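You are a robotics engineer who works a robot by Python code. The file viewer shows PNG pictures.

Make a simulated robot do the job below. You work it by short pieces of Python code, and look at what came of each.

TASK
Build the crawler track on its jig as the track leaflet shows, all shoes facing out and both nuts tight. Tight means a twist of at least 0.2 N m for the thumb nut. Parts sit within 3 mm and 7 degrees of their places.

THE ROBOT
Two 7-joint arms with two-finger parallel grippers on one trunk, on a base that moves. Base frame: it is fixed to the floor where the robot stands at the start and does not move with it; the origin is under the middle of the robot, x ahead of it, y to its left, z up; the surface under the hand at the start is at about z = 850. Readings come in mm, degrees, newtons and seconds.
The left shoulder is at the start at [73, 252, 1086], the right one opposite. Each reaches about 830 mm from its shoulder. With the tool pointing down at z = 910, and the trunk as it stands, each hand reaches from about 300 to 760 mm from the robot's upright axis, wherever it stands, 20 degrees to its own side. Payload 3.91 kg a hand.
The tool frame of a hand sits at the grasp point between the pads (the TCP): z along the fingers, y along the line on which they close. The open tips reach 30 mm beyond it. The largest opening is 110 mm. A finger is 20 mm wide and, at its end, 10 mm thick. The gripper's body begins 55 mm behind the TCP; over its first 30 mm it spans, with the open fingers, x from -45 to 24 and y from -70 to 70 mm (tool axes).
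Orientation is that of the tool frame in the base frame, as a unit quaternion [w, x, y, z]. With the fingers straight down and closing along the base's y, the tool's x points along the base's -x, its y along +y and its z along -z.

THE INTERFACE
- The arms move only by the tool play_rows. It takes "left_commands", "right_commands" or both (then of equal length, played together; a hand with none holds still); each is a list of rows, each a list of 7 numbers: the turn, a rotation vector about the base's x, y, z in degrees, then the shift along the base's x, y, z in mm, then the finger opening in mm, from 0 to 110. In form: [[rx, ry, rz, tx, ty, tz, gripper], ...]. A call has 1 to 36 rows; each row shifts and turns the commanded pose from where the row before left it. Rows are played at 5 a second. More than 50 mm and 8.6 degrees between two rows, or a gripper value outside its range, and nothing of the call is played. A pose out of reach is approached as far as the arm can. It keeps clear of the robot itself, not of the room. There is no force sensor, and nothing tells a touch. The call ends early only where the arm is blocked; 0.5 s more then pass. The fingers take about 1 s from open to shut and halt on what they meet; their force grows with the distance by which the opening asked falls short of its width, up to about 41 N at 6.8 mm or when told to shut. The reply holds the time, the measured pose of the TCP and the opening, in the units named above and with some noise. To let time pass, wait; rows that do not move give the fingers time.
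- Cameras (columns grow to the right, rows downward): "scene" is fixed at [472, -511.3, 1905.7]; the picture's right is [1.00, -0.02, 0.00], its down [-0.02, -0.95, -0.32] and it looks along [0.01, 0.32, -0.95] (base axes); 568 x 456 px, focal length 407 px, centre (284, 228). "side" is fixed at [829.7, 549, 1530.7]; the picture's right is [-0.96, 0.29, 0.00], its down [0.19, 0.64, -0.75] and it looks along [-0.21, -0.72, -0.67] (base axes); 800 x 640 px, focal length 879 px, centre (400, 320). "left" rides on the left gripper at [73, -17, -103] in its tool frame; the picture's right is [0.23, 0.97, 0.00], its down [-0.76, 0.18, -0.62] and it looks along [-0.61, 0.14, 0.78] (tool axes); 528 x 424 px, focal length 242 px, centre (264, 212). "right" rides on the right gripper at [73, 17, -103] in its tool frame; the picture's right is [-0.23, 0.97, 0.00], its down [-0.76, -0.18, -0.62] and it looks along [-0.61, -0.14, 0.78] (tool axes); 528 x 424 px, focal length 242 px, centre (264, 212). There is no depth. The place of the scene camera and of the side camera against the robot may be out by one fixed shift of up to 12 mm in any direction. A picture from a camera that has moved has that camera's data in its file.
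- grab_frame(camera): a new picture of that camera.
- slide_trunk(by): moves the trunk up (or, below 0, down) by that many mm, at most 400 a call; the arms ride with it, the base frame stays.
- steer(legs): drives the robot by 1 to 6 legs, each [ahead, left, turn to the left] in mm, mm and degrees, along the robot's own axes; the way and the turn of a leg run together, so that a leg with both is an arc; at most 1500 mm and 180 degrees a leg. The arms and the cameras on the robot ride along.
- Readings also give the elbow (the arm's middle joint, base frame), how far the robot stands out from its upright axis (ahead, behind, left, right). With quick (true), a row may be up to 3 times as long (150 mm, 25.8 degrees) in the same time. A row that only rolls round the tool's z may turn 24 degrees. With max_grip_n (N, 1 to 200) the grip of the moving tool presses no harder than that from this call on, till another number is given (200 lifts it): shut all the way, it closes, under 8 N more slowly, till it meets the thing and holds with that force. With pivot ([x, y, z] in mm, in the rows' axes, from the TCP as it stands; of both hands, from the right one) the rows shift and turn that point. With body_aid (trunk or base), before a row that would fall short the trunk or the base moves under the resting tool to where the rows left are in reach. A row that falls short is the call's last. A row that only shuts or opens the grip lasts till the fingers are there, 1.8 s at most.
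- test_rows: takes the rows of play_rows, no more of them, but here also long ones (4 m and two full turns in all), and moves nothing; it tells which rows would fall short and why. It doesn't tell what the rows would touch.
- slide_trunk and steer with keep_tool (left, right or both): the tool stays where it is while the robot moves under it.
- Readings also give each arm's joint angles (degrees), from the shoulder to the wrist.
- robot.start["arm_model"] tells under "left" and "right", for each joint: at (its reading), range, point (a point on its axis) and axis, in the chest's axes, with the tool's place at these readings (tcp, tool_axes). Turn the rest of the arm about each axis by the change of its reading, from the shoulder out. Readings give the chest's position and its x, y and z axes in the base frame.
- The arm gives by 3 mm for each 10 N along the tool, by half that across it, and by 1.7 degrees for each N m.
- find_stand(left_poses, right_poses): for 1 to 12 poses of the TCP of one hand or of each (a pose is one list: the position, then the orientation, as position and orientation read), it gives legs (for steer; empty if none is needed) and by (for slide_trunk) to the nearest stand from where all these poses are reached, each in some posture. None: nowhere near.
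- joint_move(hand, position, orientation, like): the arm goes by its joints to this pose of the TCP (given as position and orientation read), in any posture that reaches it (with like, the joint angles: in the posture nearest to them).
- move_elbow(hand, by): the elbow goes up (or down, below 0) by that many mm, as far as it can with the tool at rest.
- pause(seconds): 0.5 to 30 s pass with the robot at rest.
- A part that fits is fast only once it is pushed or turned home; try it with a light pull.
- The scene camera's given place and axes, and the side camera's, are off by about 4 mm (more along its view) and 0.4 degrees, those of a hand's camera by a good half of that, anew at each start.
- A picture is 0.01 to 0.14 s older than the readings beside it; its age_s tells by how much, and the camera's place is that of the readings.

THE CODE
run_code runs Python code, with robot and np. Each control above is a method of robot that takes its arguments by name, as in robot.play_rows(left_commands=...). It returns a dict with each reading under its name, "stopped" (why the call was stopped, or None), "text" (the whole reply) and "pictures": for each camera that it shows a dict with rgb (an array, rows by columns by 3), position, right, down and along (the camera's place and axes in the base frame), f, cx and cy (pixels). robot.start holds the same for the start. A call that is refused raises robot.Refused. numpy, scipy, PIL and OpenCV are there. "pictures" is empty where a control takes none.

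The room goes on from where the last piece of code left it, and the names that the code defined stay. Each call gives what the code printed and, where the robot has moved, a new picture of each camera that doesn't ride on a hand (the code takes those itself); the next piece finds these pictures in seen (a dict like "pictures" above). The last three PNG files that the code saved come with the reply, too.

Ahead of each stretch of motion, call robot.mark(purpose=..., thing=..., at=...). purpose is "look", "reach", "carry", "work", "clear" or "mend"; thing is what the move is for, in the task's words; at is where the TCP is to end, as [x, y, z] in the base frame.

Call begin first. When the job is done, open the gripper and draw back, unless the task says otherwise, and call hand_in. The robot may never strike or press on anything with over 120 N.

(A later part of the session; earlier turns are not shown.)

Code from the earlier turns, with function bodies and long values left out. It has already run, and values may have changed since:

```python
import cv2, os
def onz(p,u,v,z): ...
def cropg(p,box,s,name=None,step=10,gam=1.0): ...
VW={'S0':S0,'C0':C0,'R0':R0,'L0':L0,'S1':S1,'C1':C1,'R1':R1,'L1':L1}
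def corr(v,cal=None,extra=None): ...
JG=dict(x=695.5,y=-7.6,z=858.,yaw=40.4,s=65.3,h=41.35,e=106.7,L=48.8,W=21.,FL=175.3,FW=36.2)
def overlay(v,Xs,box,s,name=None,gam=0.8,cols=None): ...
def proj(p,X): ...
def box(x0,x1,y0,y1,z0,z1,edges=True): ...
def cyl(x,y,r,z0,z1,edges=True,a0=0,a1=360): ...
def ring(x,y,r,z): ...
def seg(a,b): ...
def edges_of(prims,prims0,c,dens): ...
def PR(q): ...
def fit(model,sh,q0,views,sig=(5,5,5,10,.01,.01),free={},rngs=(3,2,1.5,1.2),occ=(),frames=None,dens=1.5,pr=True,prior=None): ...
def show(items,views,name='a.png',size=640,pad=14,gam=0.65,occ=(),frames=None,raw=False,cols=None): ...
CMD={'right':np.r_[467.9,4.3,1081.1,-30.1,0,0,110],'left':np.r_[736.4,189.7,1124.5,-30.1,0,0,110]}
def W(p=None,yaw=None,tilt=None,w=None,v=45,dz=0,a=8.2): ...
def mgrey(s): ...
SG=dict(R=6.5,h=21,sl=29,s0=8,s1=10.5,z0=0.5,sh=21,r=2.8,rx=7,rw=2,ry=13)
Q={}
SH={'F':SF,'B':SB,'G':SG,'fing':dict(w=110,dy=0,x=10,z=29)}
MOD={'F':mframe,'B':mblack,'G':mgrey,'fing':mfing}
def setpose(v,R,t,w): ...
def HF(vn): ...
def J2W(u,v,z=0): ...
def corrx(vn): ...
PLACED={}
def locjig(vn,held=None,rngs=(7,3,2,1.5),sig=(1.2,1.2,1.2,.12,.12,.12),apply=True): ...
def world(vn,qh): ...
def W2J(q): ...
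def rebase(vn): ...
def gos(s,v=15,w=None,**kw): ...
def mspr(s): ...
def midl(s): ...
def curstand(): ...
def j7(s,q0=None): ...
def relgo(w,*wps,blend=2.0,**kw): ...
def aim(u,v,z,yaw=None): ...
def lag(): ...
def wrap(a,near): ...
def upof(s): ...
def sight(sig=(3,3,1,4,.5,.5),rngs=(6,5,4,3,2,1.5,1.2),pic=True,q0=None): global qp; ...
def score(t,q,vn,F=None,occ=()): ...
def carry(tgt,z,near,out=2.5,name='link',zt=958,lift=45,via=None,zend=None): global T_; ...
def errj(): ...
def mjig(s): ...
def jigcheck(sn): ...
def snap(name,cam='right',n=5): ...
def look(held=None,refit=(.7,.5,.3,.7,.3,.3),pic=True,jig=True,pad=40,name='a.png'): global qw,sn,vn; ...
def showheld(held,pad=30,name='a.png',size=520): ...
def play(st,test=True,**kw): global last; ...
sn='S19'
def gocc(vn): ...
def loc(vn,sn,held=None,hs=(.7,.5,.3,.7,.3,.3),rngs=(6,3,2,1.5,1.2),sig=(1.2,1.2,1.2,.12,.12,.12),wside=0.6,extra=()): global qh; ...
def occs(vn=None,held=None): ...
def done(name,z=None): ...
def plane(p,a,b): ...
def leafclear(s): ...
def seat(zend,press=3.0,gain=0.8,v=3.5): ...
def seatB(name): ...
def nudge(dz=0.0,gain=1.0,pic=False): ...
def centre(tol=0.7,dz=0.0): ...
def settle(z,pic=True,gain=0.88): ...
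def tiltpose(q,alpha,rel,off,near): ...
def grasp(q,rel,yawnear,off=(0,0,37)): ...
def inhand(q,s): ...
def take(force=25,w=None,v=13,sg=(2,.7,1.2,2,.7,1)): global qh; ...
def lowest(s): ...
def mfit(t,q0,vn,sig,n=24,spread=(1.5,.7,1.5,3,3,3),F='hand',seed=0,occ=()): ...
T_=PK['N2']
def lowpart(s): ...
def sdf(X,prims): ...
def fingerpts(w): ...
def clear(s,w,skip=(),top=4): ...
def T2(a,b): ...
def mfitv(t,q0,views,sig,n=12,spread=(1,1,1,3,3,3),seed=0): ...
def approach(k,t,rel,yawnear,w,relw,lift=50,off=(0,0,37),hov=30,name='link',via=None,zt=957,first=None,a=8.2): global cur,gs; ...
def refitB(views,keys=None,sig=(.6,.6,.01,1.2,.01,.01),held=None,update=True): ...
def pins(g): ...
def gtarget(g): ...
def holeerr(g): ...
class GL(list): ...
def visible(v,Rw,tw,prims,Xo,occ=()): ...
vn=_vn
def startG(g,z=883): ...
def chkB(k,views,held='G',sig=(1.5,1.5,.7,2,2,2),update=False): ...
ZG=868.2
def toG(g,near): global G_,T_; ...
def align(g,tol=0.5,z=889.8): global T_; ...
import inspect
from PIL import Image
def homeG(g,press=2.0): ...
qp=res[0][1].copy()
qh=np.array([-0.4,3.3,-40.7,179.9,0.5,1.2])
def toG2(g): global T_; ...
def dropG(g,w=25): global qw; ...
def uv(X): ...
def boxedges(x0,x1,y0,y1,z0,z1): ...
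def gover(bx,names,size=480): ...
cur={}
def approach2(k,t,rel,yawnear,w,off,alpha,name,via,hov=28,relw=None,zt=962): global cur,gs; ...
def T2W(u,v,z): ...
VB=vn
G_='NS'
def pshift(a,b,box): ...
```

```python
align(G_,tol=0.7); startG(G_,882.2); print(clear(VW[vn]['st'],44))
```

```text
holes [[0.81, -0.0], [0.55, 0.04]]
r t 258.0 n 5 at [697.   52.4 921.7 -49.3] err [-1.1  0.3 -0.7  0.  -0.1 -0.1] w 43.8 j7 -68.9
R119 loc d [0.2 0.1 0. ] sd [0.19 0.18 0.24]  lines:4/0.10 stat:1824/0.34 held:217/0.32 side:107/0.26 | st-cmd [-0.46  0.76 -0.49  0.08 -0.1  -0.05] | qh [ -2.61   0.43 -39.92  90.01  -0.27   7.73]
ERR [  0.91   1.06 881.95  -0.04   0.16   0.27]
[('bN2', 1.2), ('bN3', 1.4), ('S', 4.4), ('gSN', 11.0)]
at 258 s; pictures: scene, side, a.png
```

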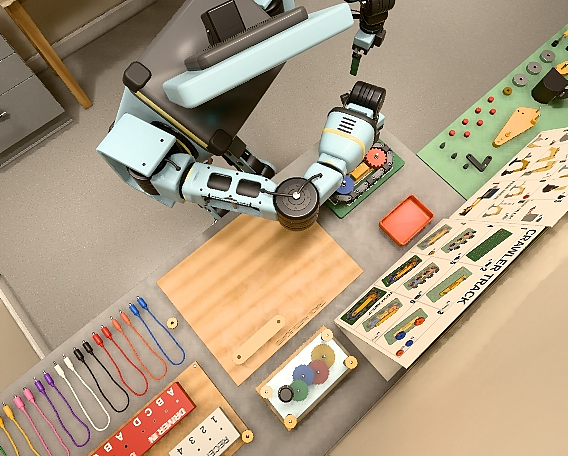

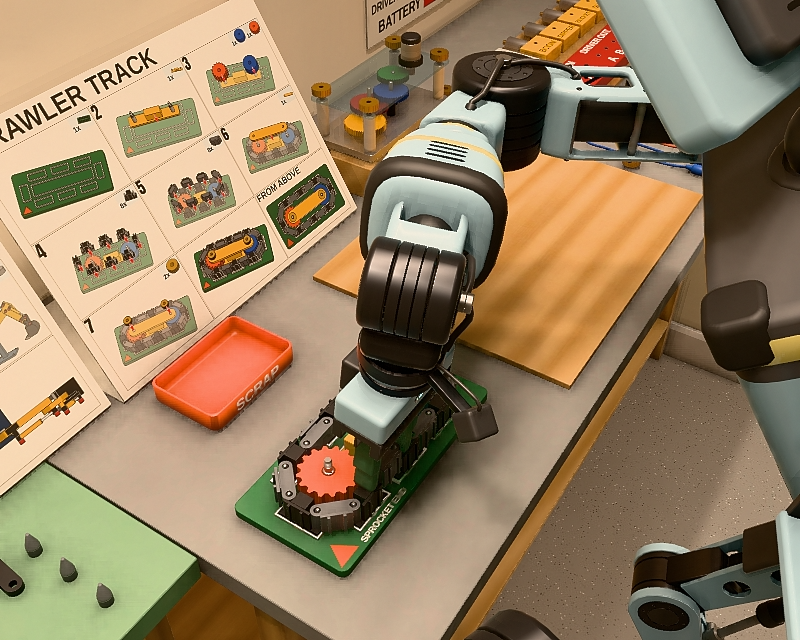

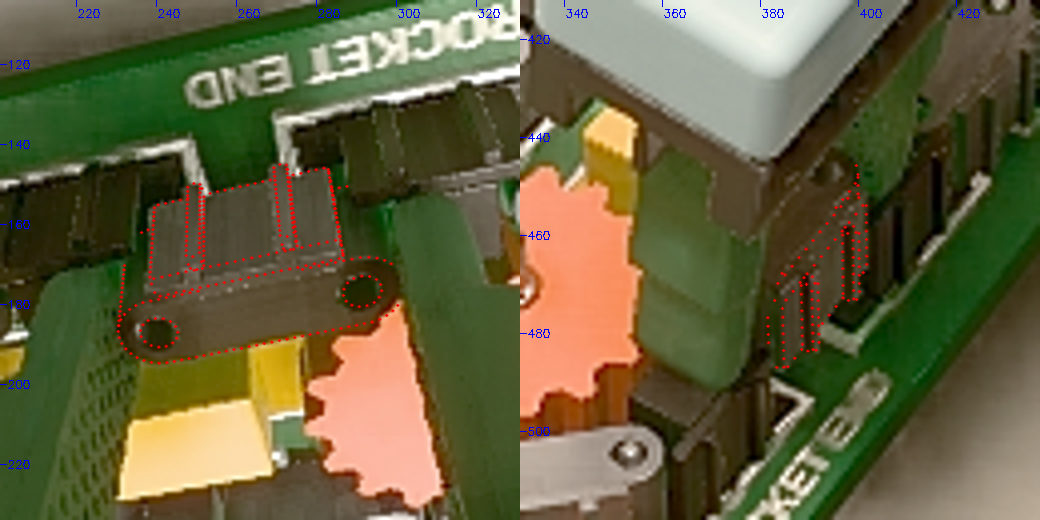

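```python
dropG(G_,50)
```

```text
r t 258.6 n 1 at [697.   52.4 921.7 -49.3] err [-1.1  0.3 -0.7  0.  -0.1 -0.1] w 49.7 j7 -68.9
R120 loc d [ 0.3  0.  -0. ] sd [0.22 0.19 0.26]  lines:3/0.07 stat:1875/0.32 | st-cmd [-0.32  0.71 -0.56  0.06 -0.1  -0.05] | qh 
rest [(0.26, np.float64(871.1)), (0.23, np.float64(868.2)), (0.23, np.float64(873.5))] [  0.83   1.22 871.11  -0.17   0.39  -0.04]
at 259 s; pictures: scene, side, a.png
```

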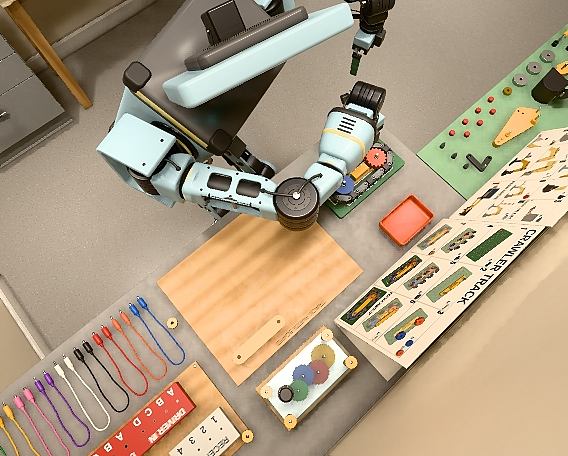

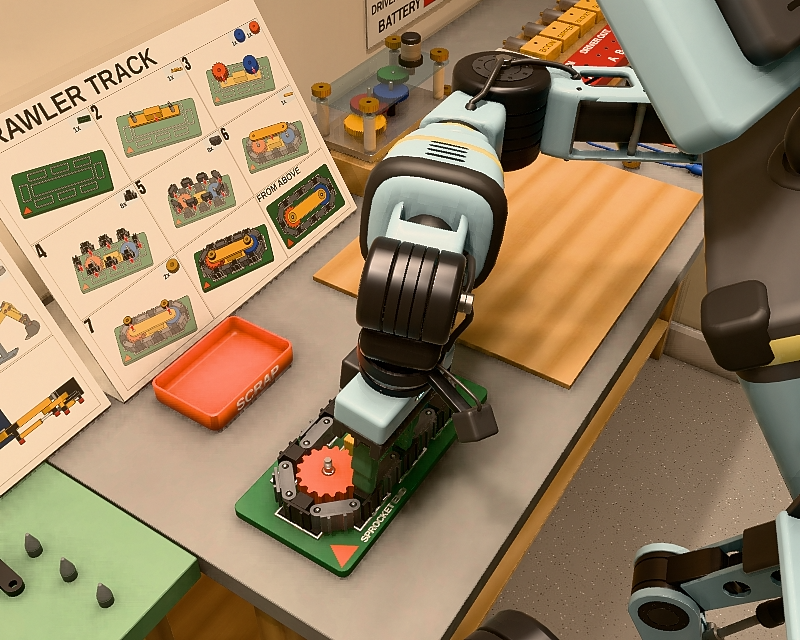

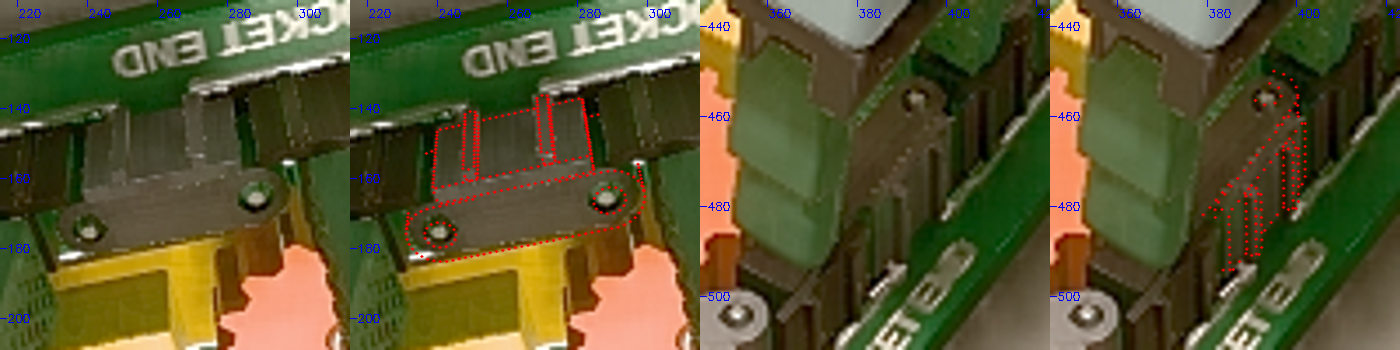

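```python
oc=occs()+gocc(vn); best=None
for du,dv in((0,0),(1,0),(1,1),(0,1),(-1,0)):
    q=np.r_[J2W(T_[0]+du,T_[1]+dv,ZG),JG['yaw']+T_[2],0,0]; q,_=fit(mgrey,SG,q,[vn,sn],sig=(.8,.8,.7,1,.3,.3),rngs=(2,1.5,1.2),occ=oc,pr=False); sc=score('G',q,vn,None,oc)
    if best is None or sc>best[0]: best=(sc,q)
qw=best[1]; print(round(best[0],2),errj().round(2)); done('g'+G_,ZG)
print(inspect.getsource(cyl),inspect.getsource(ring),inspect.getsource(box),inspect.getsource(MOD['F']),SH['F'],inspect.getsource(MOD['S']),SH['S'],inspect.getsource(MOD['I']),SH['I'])
def mbar(s):
    r=s['R'];h=s['h'];L=s['L']
    p=[box(-L,L,-r,r,0,h,False),cyl(L,0,r,0,h,True,-90,90),cyl(-L,0,r,0,h,True,90,270)]
    for a in(-1,1): p+=[seg([-L,a*r,h],[L,a*r,h]),seg([-L,a*r,0],[L,a*r,0]),ring(a*s['H'],0,s['r'],h)]
    return p
SC=dict(R=15,h=4,L=64,H=64,r=4)
qC,SC=fit(mbar,SC,np.array([419.4,-449.6,867.3,40.4,0,0]),['S109','Cz'],sig=(2,2,2,2,.01,.01),free=dict(R=1.5,h=1.5,L=1.5,H=.3,r=1))
qC2,SC=fit(mbar,SC,qC+[1.5,-.8,.6,0,0,0],[VB],sig=(1,1,.7,.5,.3,.3),free=dict(R=1.5,h=1.5,L=1.5,H=.05,r=1))
show([(mbar,SC,qC2)],[VB],raw=True,pad=14,size=760,cols=2)
show([(mbar,SC,qC)],['S109'],'b.png',raw=True,pad=10,size=760,cols=2)
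```

```text
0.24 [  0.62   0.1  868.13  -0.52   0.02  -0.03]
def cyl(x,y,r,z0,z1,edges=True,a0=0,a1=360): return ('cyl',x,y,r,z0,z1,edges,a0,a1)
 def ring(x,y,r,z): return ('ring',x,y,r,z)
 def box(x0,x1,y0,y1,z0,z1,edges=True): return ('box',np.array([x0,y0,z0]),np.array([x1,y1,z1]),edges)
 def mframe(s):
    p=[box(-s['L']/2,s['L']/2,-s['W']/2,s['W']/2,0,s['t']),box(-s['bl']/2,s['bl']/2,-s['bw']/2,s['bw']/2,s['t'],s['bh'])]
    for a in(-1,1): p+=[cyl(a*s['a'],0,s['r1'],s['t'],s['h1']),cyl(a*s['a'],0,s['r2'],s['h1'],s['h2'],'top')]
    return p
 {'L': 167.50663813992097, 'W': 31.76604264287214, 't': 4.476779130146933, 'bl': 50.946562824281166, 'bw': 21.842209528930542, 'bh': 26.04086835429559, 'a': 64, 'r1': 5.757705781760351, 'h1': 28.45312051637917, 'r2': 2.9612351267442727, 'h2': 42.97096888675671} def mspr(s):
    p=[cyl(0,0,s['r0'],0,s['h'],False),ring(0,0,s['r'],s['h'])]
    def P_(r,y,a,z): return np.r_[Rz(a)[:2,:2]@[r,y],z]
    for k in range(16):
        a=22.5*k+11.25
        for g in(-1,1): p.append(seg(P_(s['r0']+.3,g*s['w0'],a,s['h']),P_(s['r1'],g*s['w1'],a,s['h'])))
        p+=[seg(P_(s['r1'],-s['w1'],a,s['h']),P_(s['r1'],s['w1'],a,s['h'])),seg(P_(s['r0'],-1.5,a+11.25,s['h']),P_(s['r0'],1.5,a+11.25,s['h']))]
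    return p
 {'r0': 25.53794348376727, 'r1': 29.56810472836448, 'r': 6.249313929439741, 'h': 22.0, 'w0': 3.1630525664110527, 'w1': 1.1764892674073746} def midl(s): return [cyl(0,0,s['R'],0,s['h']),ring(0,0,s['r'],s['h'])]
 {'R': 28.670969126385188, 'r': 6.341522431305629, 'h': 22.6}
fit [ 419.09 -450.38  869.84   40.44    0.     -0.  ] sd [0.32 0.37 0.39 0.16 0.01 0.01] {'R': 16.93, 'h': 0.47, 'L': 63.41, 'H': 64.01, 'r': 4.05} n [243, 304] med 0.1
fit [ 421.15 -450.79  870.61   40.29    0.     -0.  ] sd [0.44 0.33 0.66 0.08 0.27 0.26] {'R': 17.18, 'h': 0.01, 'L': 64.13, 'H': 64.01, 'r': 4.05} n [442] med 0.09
at 259 s; pictures: a.png, b.png
```

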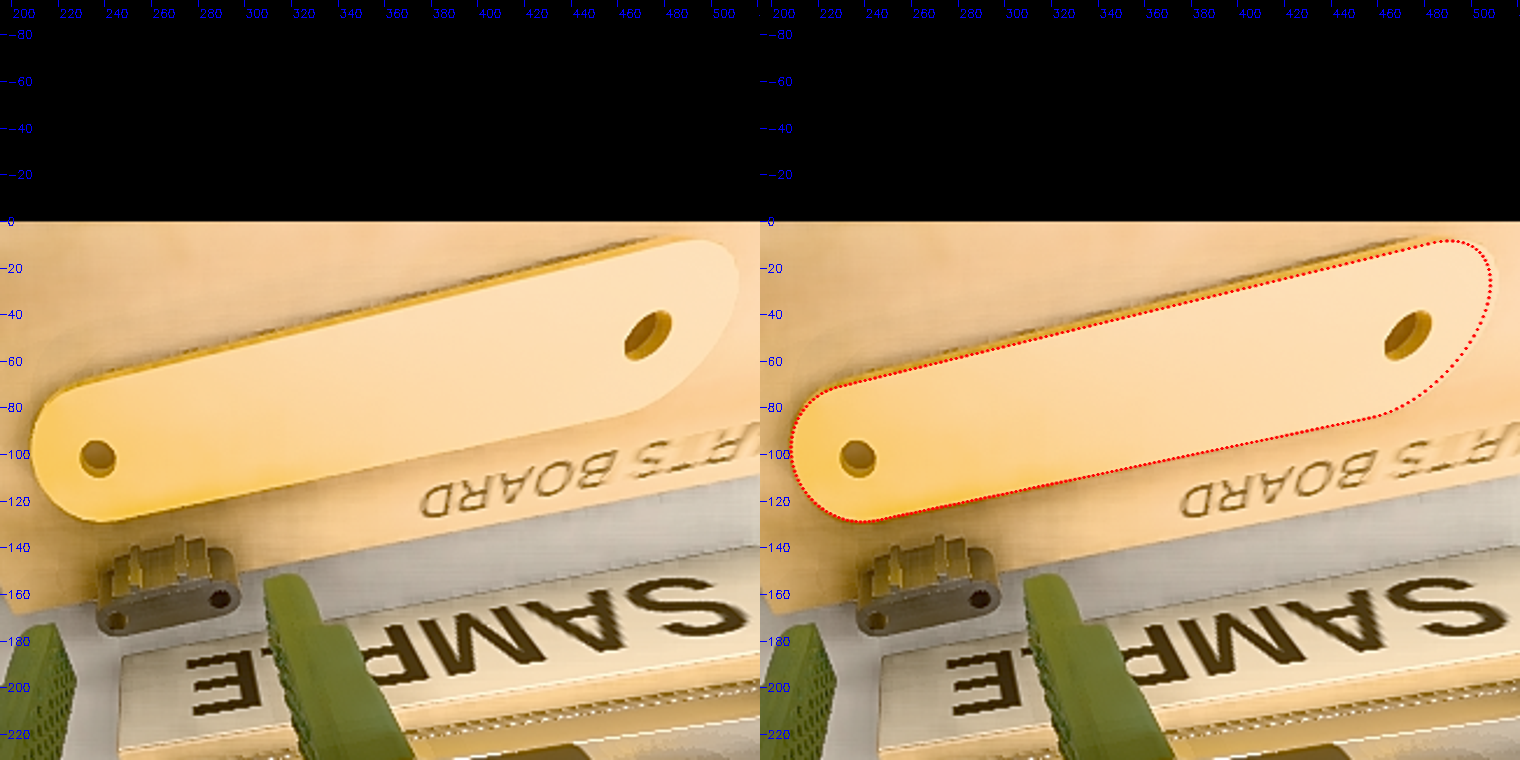

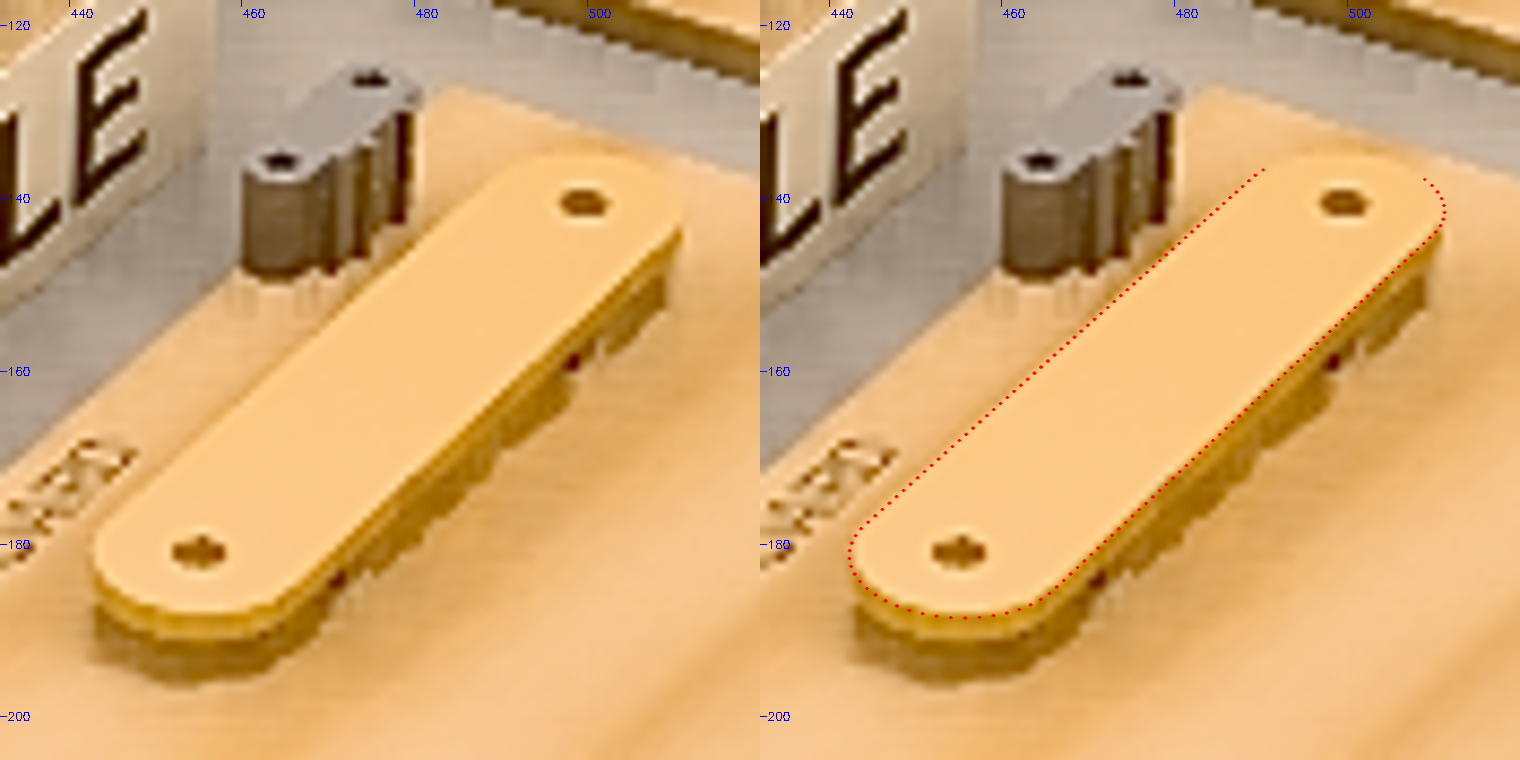

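```python
SC=dict(R=17,h=4,L=64,H=64,r=4)
qC,SC=fit(mbar,SC,np.array([419.2,-450.2,866.6,40.4,0,0]),['S109','Cz'],sig=(1,1,1,1,.01,.01),free=dict(R=.3,h=.4,r=.5),rngs=(1.2,1.0,1.0))
qC2,SC=fit(mbar,SC,np.array([421.15,-450.8,866.6,40.3,0,0]),[VB],sig=(1,1,.7,.5,.3,.3),free=dict(R=.3,h=.3,r=.5),rngs=(1.5,1.2,1.0))
v=corr(VW[VB]); R,t=PR(qC2); pm=mbar(SC); Xo,To=edges_of(pm,pm,R.T@(v['position']-t),1.5); vis=visible(v,R,t,pm,Xo,())
a=overlay(v,[Xo[vis]@R.T+t],(200,0,520,150),4.5,gam=1); Image.fromarray(a).save('a.png')
show([(mbar,SC,qC)],['S109'],'b.png',raw=True,pad=10,size=760,cols=2)
for px in((498.3,159),(471,184)): print(uv(onz(corr(VW['S109']),*px,861)))
```

```text
fit [ 418.98 -450.17  866.36   40.4     0.     -0.  ] sd [0.3  0.38 0.43 0.18 0.01 0.01] {'R': 17.04, 'h': 4.12, 'r': 4.03} n [250, 241] med 0.12
fit [ 420.98 -450.75  866.76   40.29   -0.01   -0.  ] sd [0.12 0.2  0.49 0.09 0.27 0.26] {'R': 17.13, 'h': 4.22, 'r': 4.59} n [341] med 0.14
[ -5.2 598.8 861. ]
[ 72.6 599.6 861. ]
at 259 s; pictures: a.png, b.png
```

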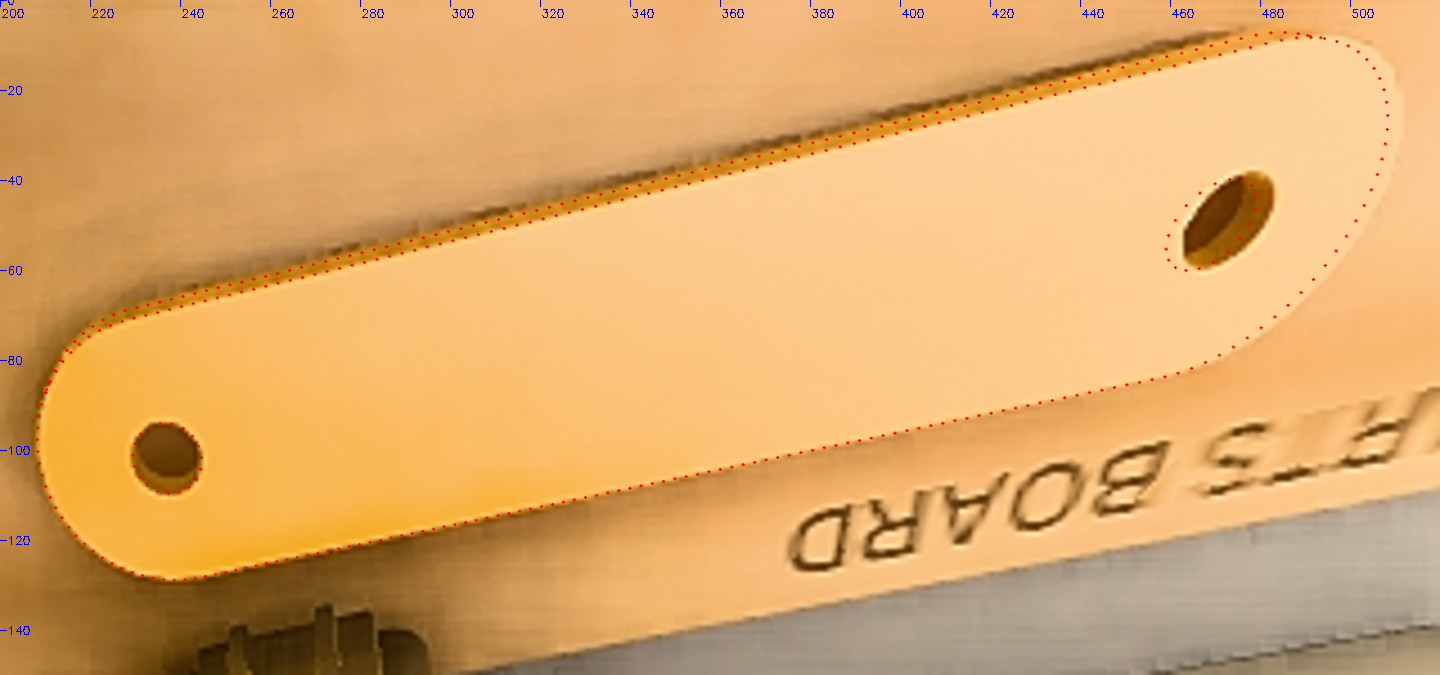

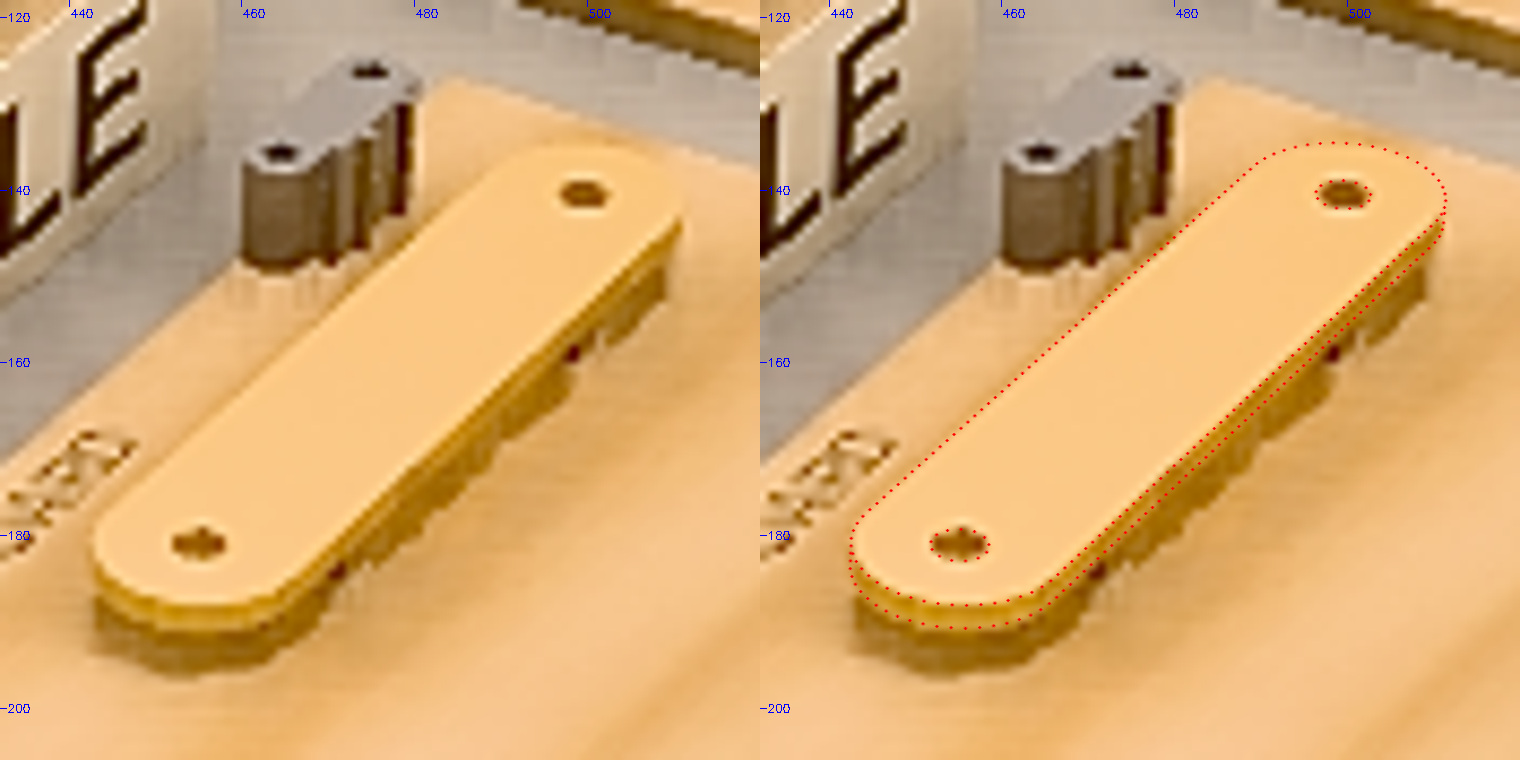

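```python
SC=dict(R=17.05,h=4.1,L=64,H=64,r=4.4); MOD['C']=mbar; SH['C']=SC; Q['C']=np.array([419.6,-450.3,866.5,40.4,0,0])
p=CMD['right'][:3]
approach2('C','C',180,-139.6,46,(0,0,26.5),0,'cover bar',lambda gs:[W(p+upof(CMD['right'])*30,v=20),W(T2W(50,604,960),gs[3],gs[4:6],w=46,a=7)],hov=22)
sight(sig=(3,3,1.5,2,.5,.5),pic=False); print(qp.round(2)); refitB([sn])
def over(q,n,name='a.png',fr=None,box=(130,0,400,270),s=3.6,t='C',occ=()):
    v=corr(VW[n]); R,tt=PR(q)
    if fr: tt=fr[0]@tt+fr[1]; R=fr[0]@R
    pm=MOD[t](SH[t]); Xo,To=edges_of(pm,pm,R.T@(v['position']-tt),1.5); vis=visible(v,R,tt,pm,Xo,occ)
    im=overlay(v,[Xo[vis]@R.T+tt],box,s,gam=0.9)
    if name: Image.fromarray(im).save(name)
    return im
_=over(qp,vn)
```

```text
IK (array([112,  79, -80, 107, -92,  91, -42]), np.float64(0.0), array([ 114., -410., 1077.])) [ 419.6 -450.3  893.  -139.6    0.     0. ]
r t 262.9 n 20 at [ 420.5 -451.   914.9 -139.7] err [ 0.9 -0.7 -0.1 -0.1 -0.1  0.3] w 46.4 j7 -42.2
fit [ 419.22 -449.11  866.48   40.35   -0.26    0.38] sd [0.08 0.07 0.31 0.06 0.39 0.38] {} n [353] med 0.13
  moved by [-0.38  1.19 -0.02 -0.05 -0.26  0.38] score 0.77
[ 419.22 -449.11  866.48   40.35   -0.26    0.38]
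bS [-0.24  0.14] 0.3 d [-0.01 -0.02  0.05] [188] [0.13 0.16 0.54]
bI [0.1  0.25] 0.2 d [-0.01 -0.    0.02] [83] [0.21 0.24 0.84]
bF1 [-0.42 -0.27] -0.2 d [-0.01  0.    0.01] [102] [0.19 0.22 0.73]
bF2 [-0.6  -0.12] 0.3 d [0.   0.01 0.05] [127] [0.18 0.21 0.74]
bF3 [-0.56  0.19] -0.2 d [0.   0.01 0.05] [104] [0.17 0.19 0.7 ]
bN3 [0.11 0.24] 0.0 d [ 0.16  0.16 -0.06] [184] [0.14 0.17 0.61]
bN1 [-0.05  0.2 ] -0.7 d [0.01 0.   0.02] [169] [0.17 0.2  0.69]
bN2 [-0.08  0.05] 0.3 d [0.23 0.24 0.35] [172] [0.17 0.21 0.7 ]
at 263 s; pictures: scene, side, a.png
```

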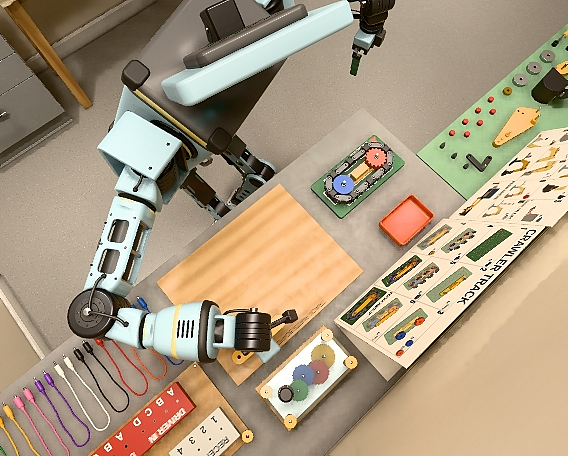

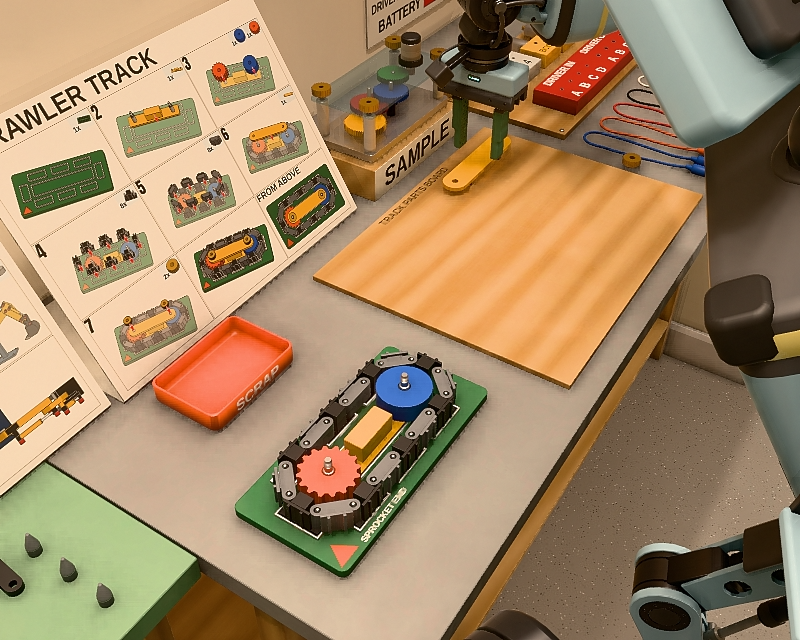

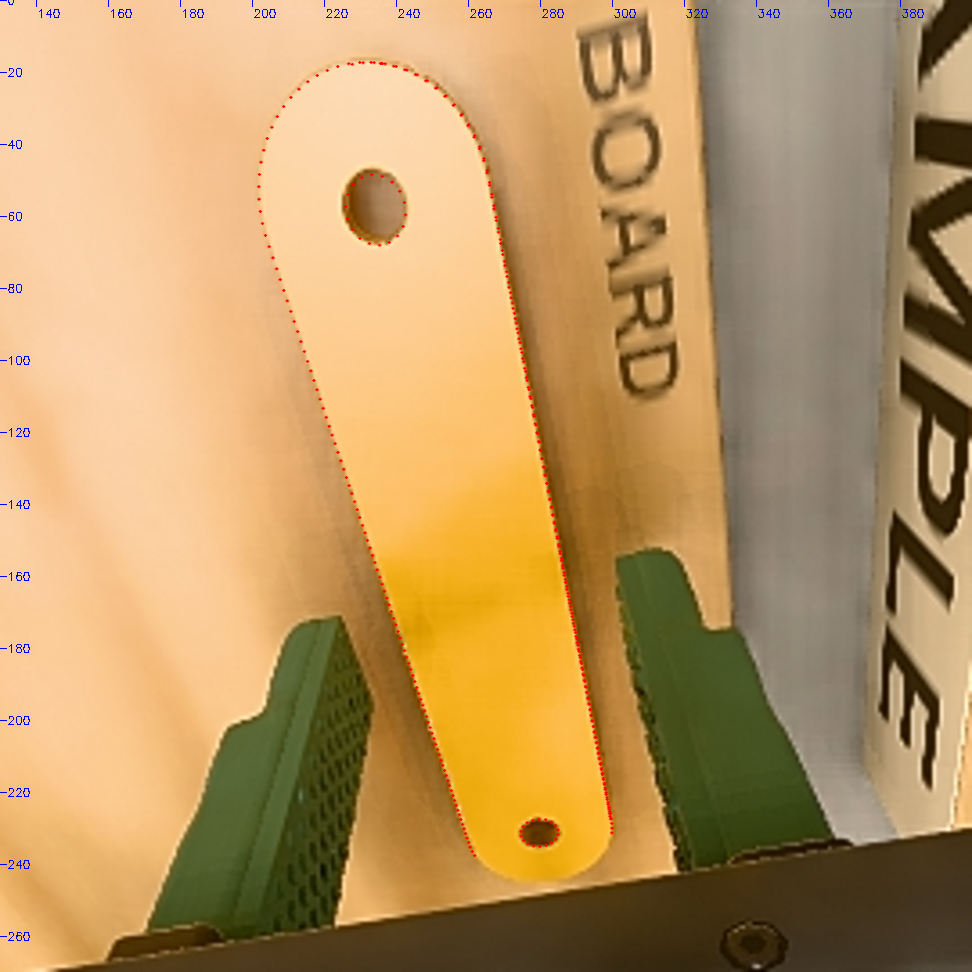

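```python
SFREE=sn
qp[4:6]=0; take(force=30,sg=(1.5,.5,1.2,.5,1,1.5),v=10); print(qh.round(2)); _=over(qh,vn,'h.png',HF(vn))
cropg(VW[SFREE],(250,335,480,555),5,'b.png',step=0,gam=0.75)
for k,(t,q) in PLACED.items():
    if t!='G': continue
    oc=[o for kk,o in zip(list(PLACED)+['slab'],occs()) if kk!=k]
    q2,_=fit(mgrey,SG,q,[SFREE],sig=(.6,.6,.5,1.5,.5,.5),rngs=(2,1.5,1.2),occ=oc,pr=False); print(k,W2J(q2)[:4].round(2)); q2[2]=ZG; q2[4:6]=0; PLACED[k]=(t,q2)
```

```text
r t 264.4 n 5 at [ 417.3 -449.   894.8 -139.5] err [-1.9  0.1  1.8  0.1 -0.1 -0.4] w 46.4 j7 -41.9
r t 265.3 n 1 at [ 417.3 -449.   894.8 -139.7] err [-1.9  0.1  1.8 -0.  -0.1 -0.4] w 33.4 j7 -41.9
fit [   0.57   -0.06  -26.89 -179.99   -0.05   -0.9 ] sd [0.08 0.12 0.53 0.14 0.79 0.64] {} n [198] med 0.15
  score 0.75 d [ 0.57 -0.06 -0.39  0.01 -0.05 -0.9 ]
[   0.57   -0.06  -26.89 -179.99   -0.05   -0.9 ]
gNI [-32.44  38.4  868.02   1.37]
gIN [-91.22  27.74 868.16  46.27]
gFI [ -32.61  -38.96  868.08 -179.93]
gFS [  30.97  -38.43  868.14 -179.49]
gSN [ 91.73  27.61 868.1  -45.68]
gIF [-90.8  -27.53 868.1  134.21]
gSF [  91.1   -26.67  868.11 -135.59]
gNS [ 32.32  38.71 868.25  -0.64]
at 265 s; pictures: scene, side, h.png, b.png
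```

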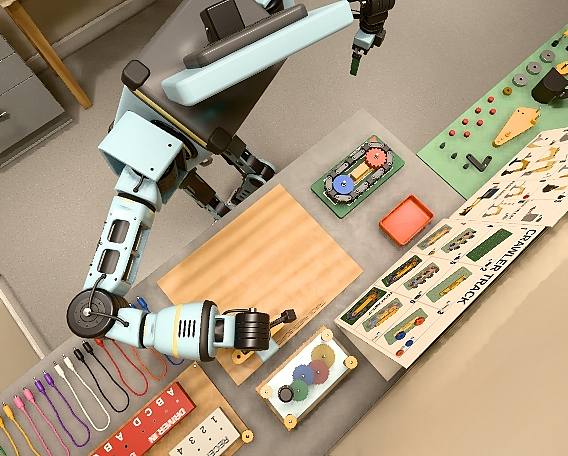

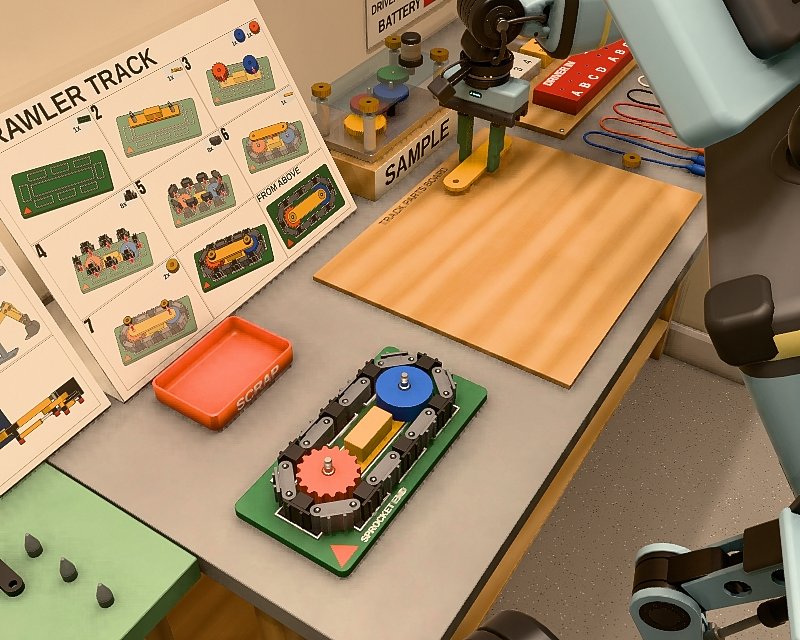

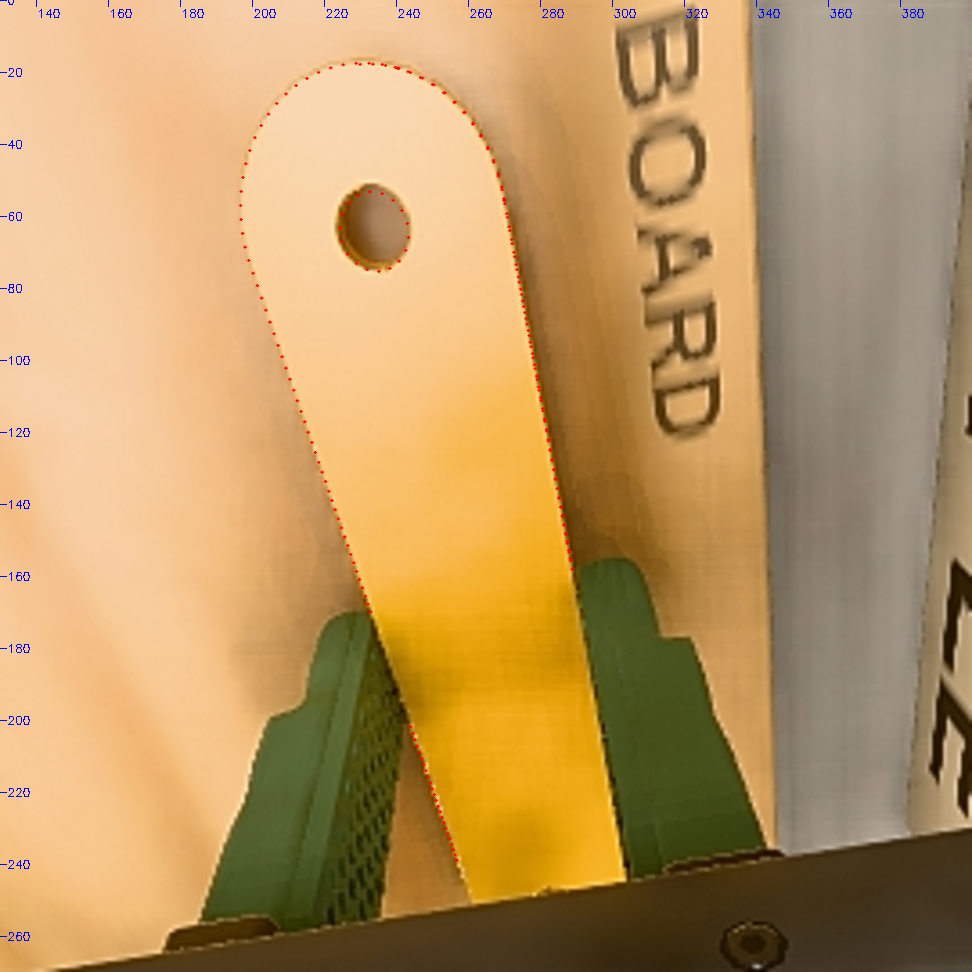

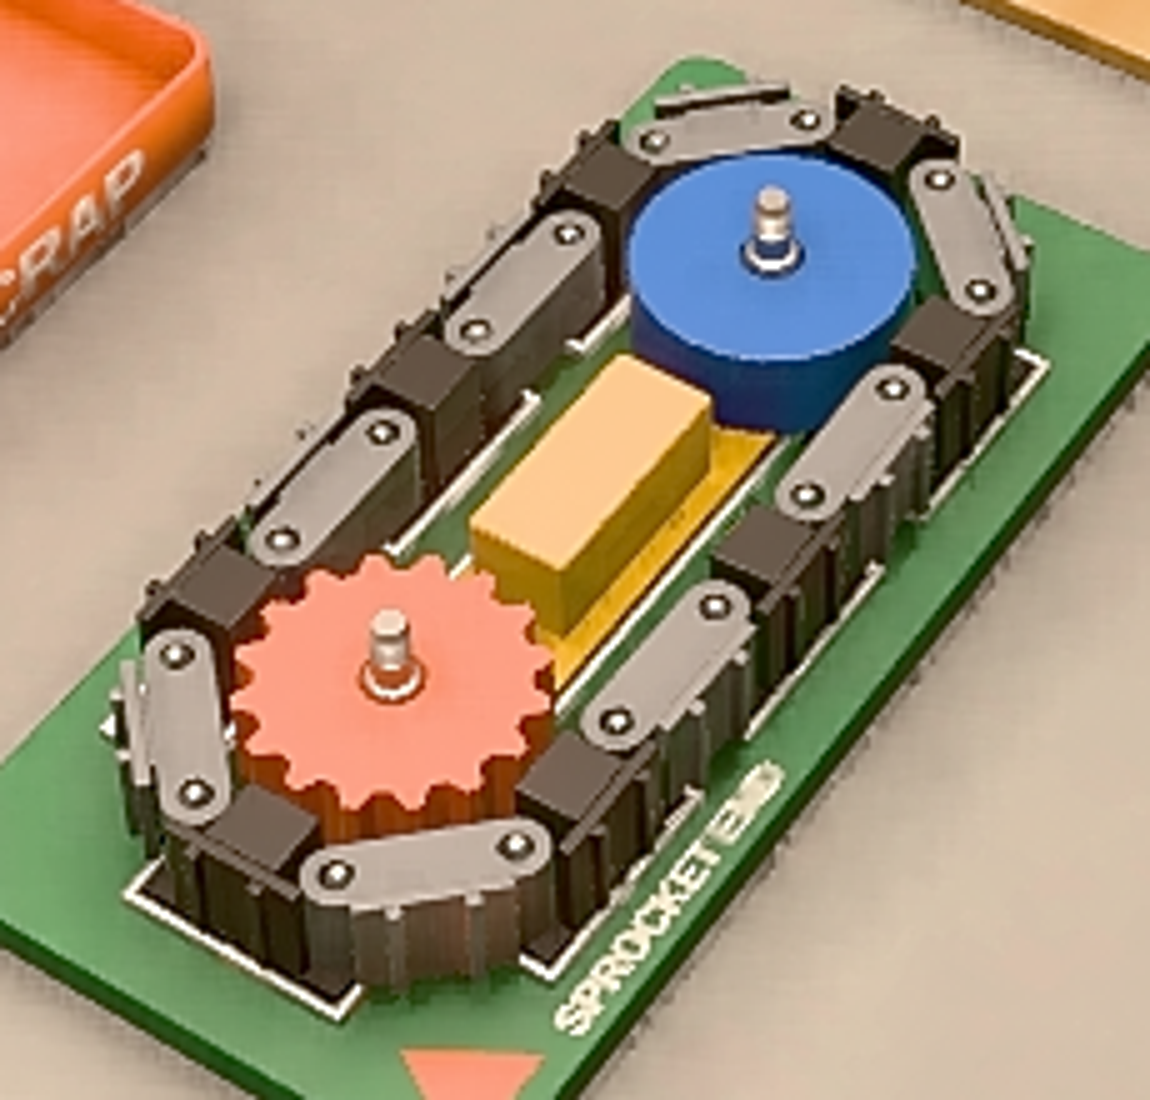

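```python
qh[4:6]=[0,-0.3]; qh[2]=-27.3
ZC=891.4
carry((0,-0.15,-0.08),914,-139.6,out=0,name='cover bar',zt=964,lift=48,zend=ZC)
look('C',refit=(1,.5,1,.5,.7,1),pic=False); print(errj().round(2))
def showbar():
    a=over(qh,vn,None,HF(vn),box=(150,0,380,260),s=3); b=over(qw,sn,None,None,box=(260,330,460,540),s=780/210,occ=gocc(vn))
    h=min(a.shape[0],b.shape[0]); Image.fromarray(np.hstack([a[:h],b[:h]])).save('a.png')
showbar()
```

```text
IK (array([131,   1, -94,  84, -80,  87,  12]), np.float64(0.0), array([ 490., -227., 1142.]))
r t 269.6 n 19 at [ 701.     1.4  942.1 -139.5] err [ 0.1  1.4  0.8  0.2 -0.3 -0.2] w 33.4 j7 13.5
R123 loc d [ 1.1 -0.4  0.3] sd [0.15 0.18 0.27]  lines:10/0.10 stat:1303/0.35 held:199/0.23 side:138/0.21 | st-cmd [ 0.72  1.52  1.11  0.09 -0.19 -0.05] | qh [   0.37    0.06  -26.89 -179.93   -0.02   -0.09]
R124 loc d [ 1.1 -0.4 -0. ] sd [0.15 0.17 0.26]  lines:9/0.08 stat:1300/0.30 held:199/0.24 side:138/0.16 | st-cmd [ 0.68  1.54  0.79  0.11 -0.21 -0.06] | qh [   0.35    0.11  -26.32 -179.92   -0.03   -0.21]
[  1.69   0.48 915.77   0.18  -0.13  -0.11]
at 270 s; pictures: scene, side, a.png
```

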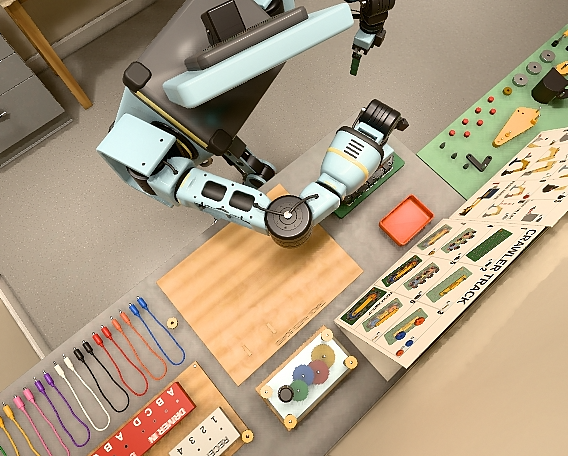

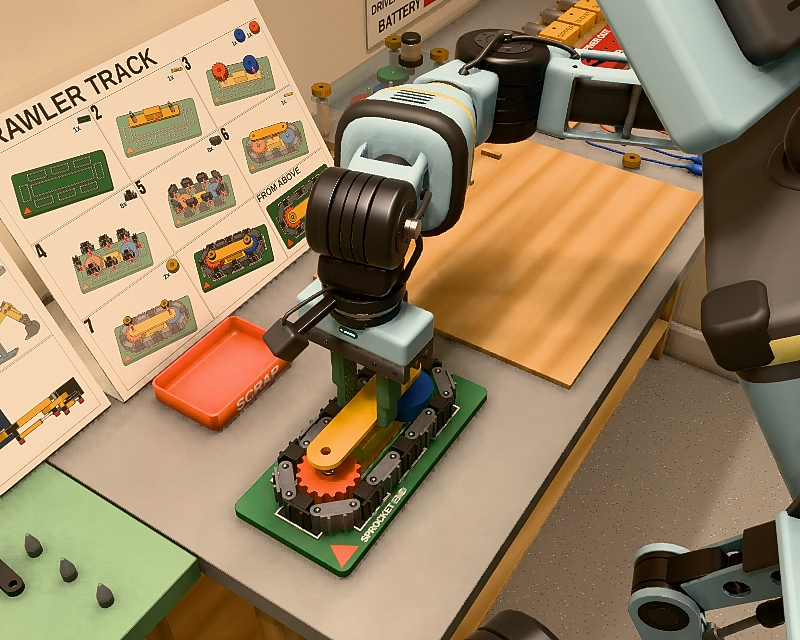

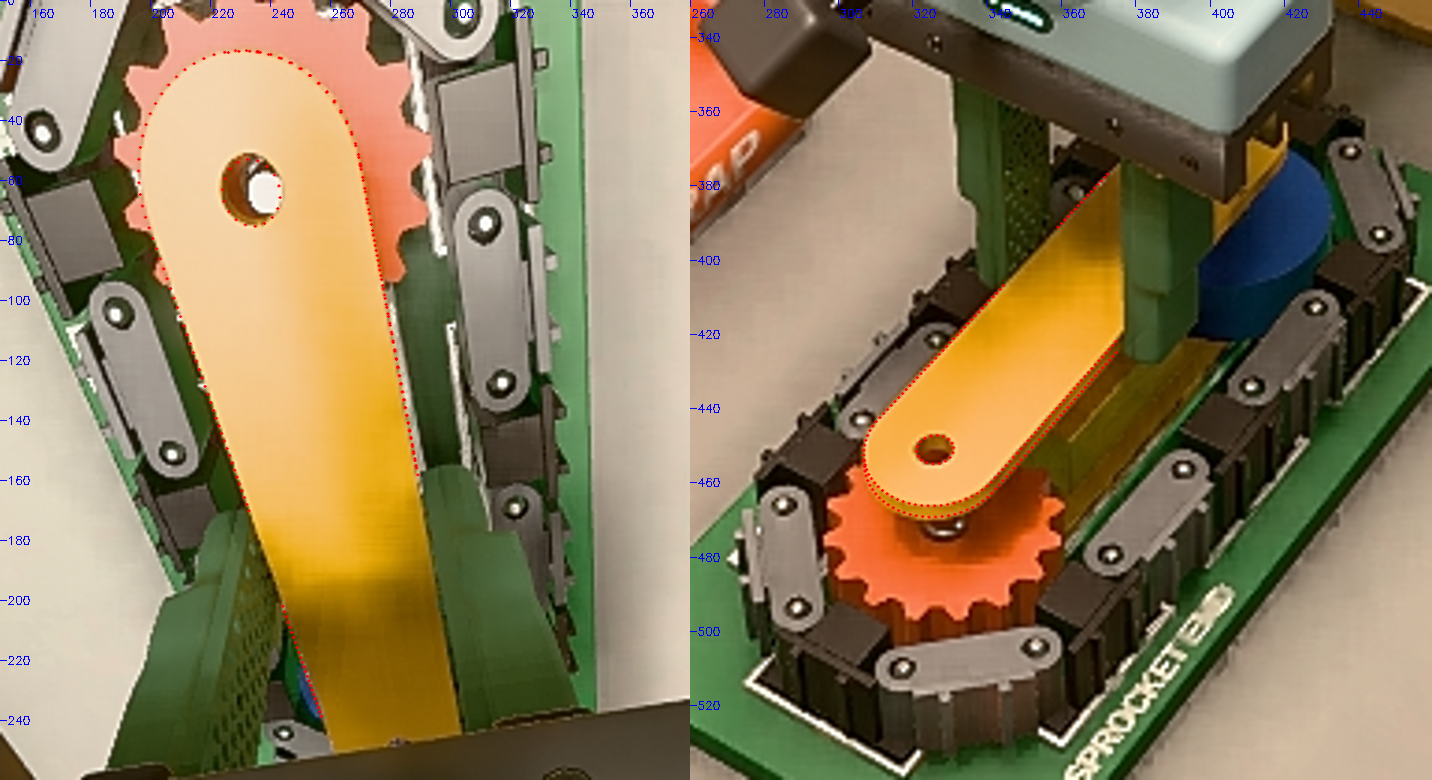

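```python
t,q=PLACED['F']; oc=[o for kk,o in zip(list(PLACED)+['slab'],occs()) if kk!='F']
q2,_=fit(MOD['F'],SH['F'],q,[SFREE],sig=(.7,.7,.01,.5,.01,.01),rngs=(2,1.5,1.2),occ=oc); print(W2J(q2).round(2))
for k in 'SI':
    t,q=PLACED[k]; oc=[o for kk,o in zip(list(PLACED)+['slab'],occs()) if kk!=k]
    q3,_=fit(MOD[t],SH[t],q,[SFREE],sig=(.7,.7,.01,2,.01,.01),rngs=(2,1.5,1.2),occ=oc,pr=False); print(k,W2J(q3).round(2))
v=corr(VW[vn]); print('stud top in hand cam',proj(v,np.array([J2W(64,-0.24,906.0)])).round(1), W2J(np.r_[onz(v,238.3,64,906.0),0,0,0])[:2].round(2))
T_=(0,-0.15,-0.08); settle(908.6,pic=False); showbar()
```

```text
fit [700.54  -0.13 862.9   40.33   0.     0.  ] sd [0.17 0.16 0.01 0.18 0.01 0.01] {} n [221] med 0.21
[  0.07  -0.08 862.9   -0.04   0.     0.  ]
S [ 63.51  -0.33 867.55 167.25  -0.12   0.12]
I [-64.18  -0.16 866.7  -40.37  -0.     0.  ]
stud top in hand cam [[238.8  64.2]] [64.12 -0.03]
r t 270.6 n 4 at [ 700.9   -1.8  934.8 -140. ] err [ 0.1 -2.  -0.1 -0.2  0.1  0. ] w 33.4 j7 13.7
R125 loc d [0.3 0.2 0.3] sd [0.14 0.16 0.23]  lines:5/0.07 stat:1220/0.31 held:202/0.36 side:139/0.16 | st-cmd [-0.1  -1.6  -0.21 -0.15  0.15 -0.01] | qh [   0.39    0.18  -26.34 -179.93   -0.03   -0.27]
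ERR [ -0.9   -1.12 908.37  -0.16   0.11   0.03]
at 271 s; pictures: scene, side, a.png
```

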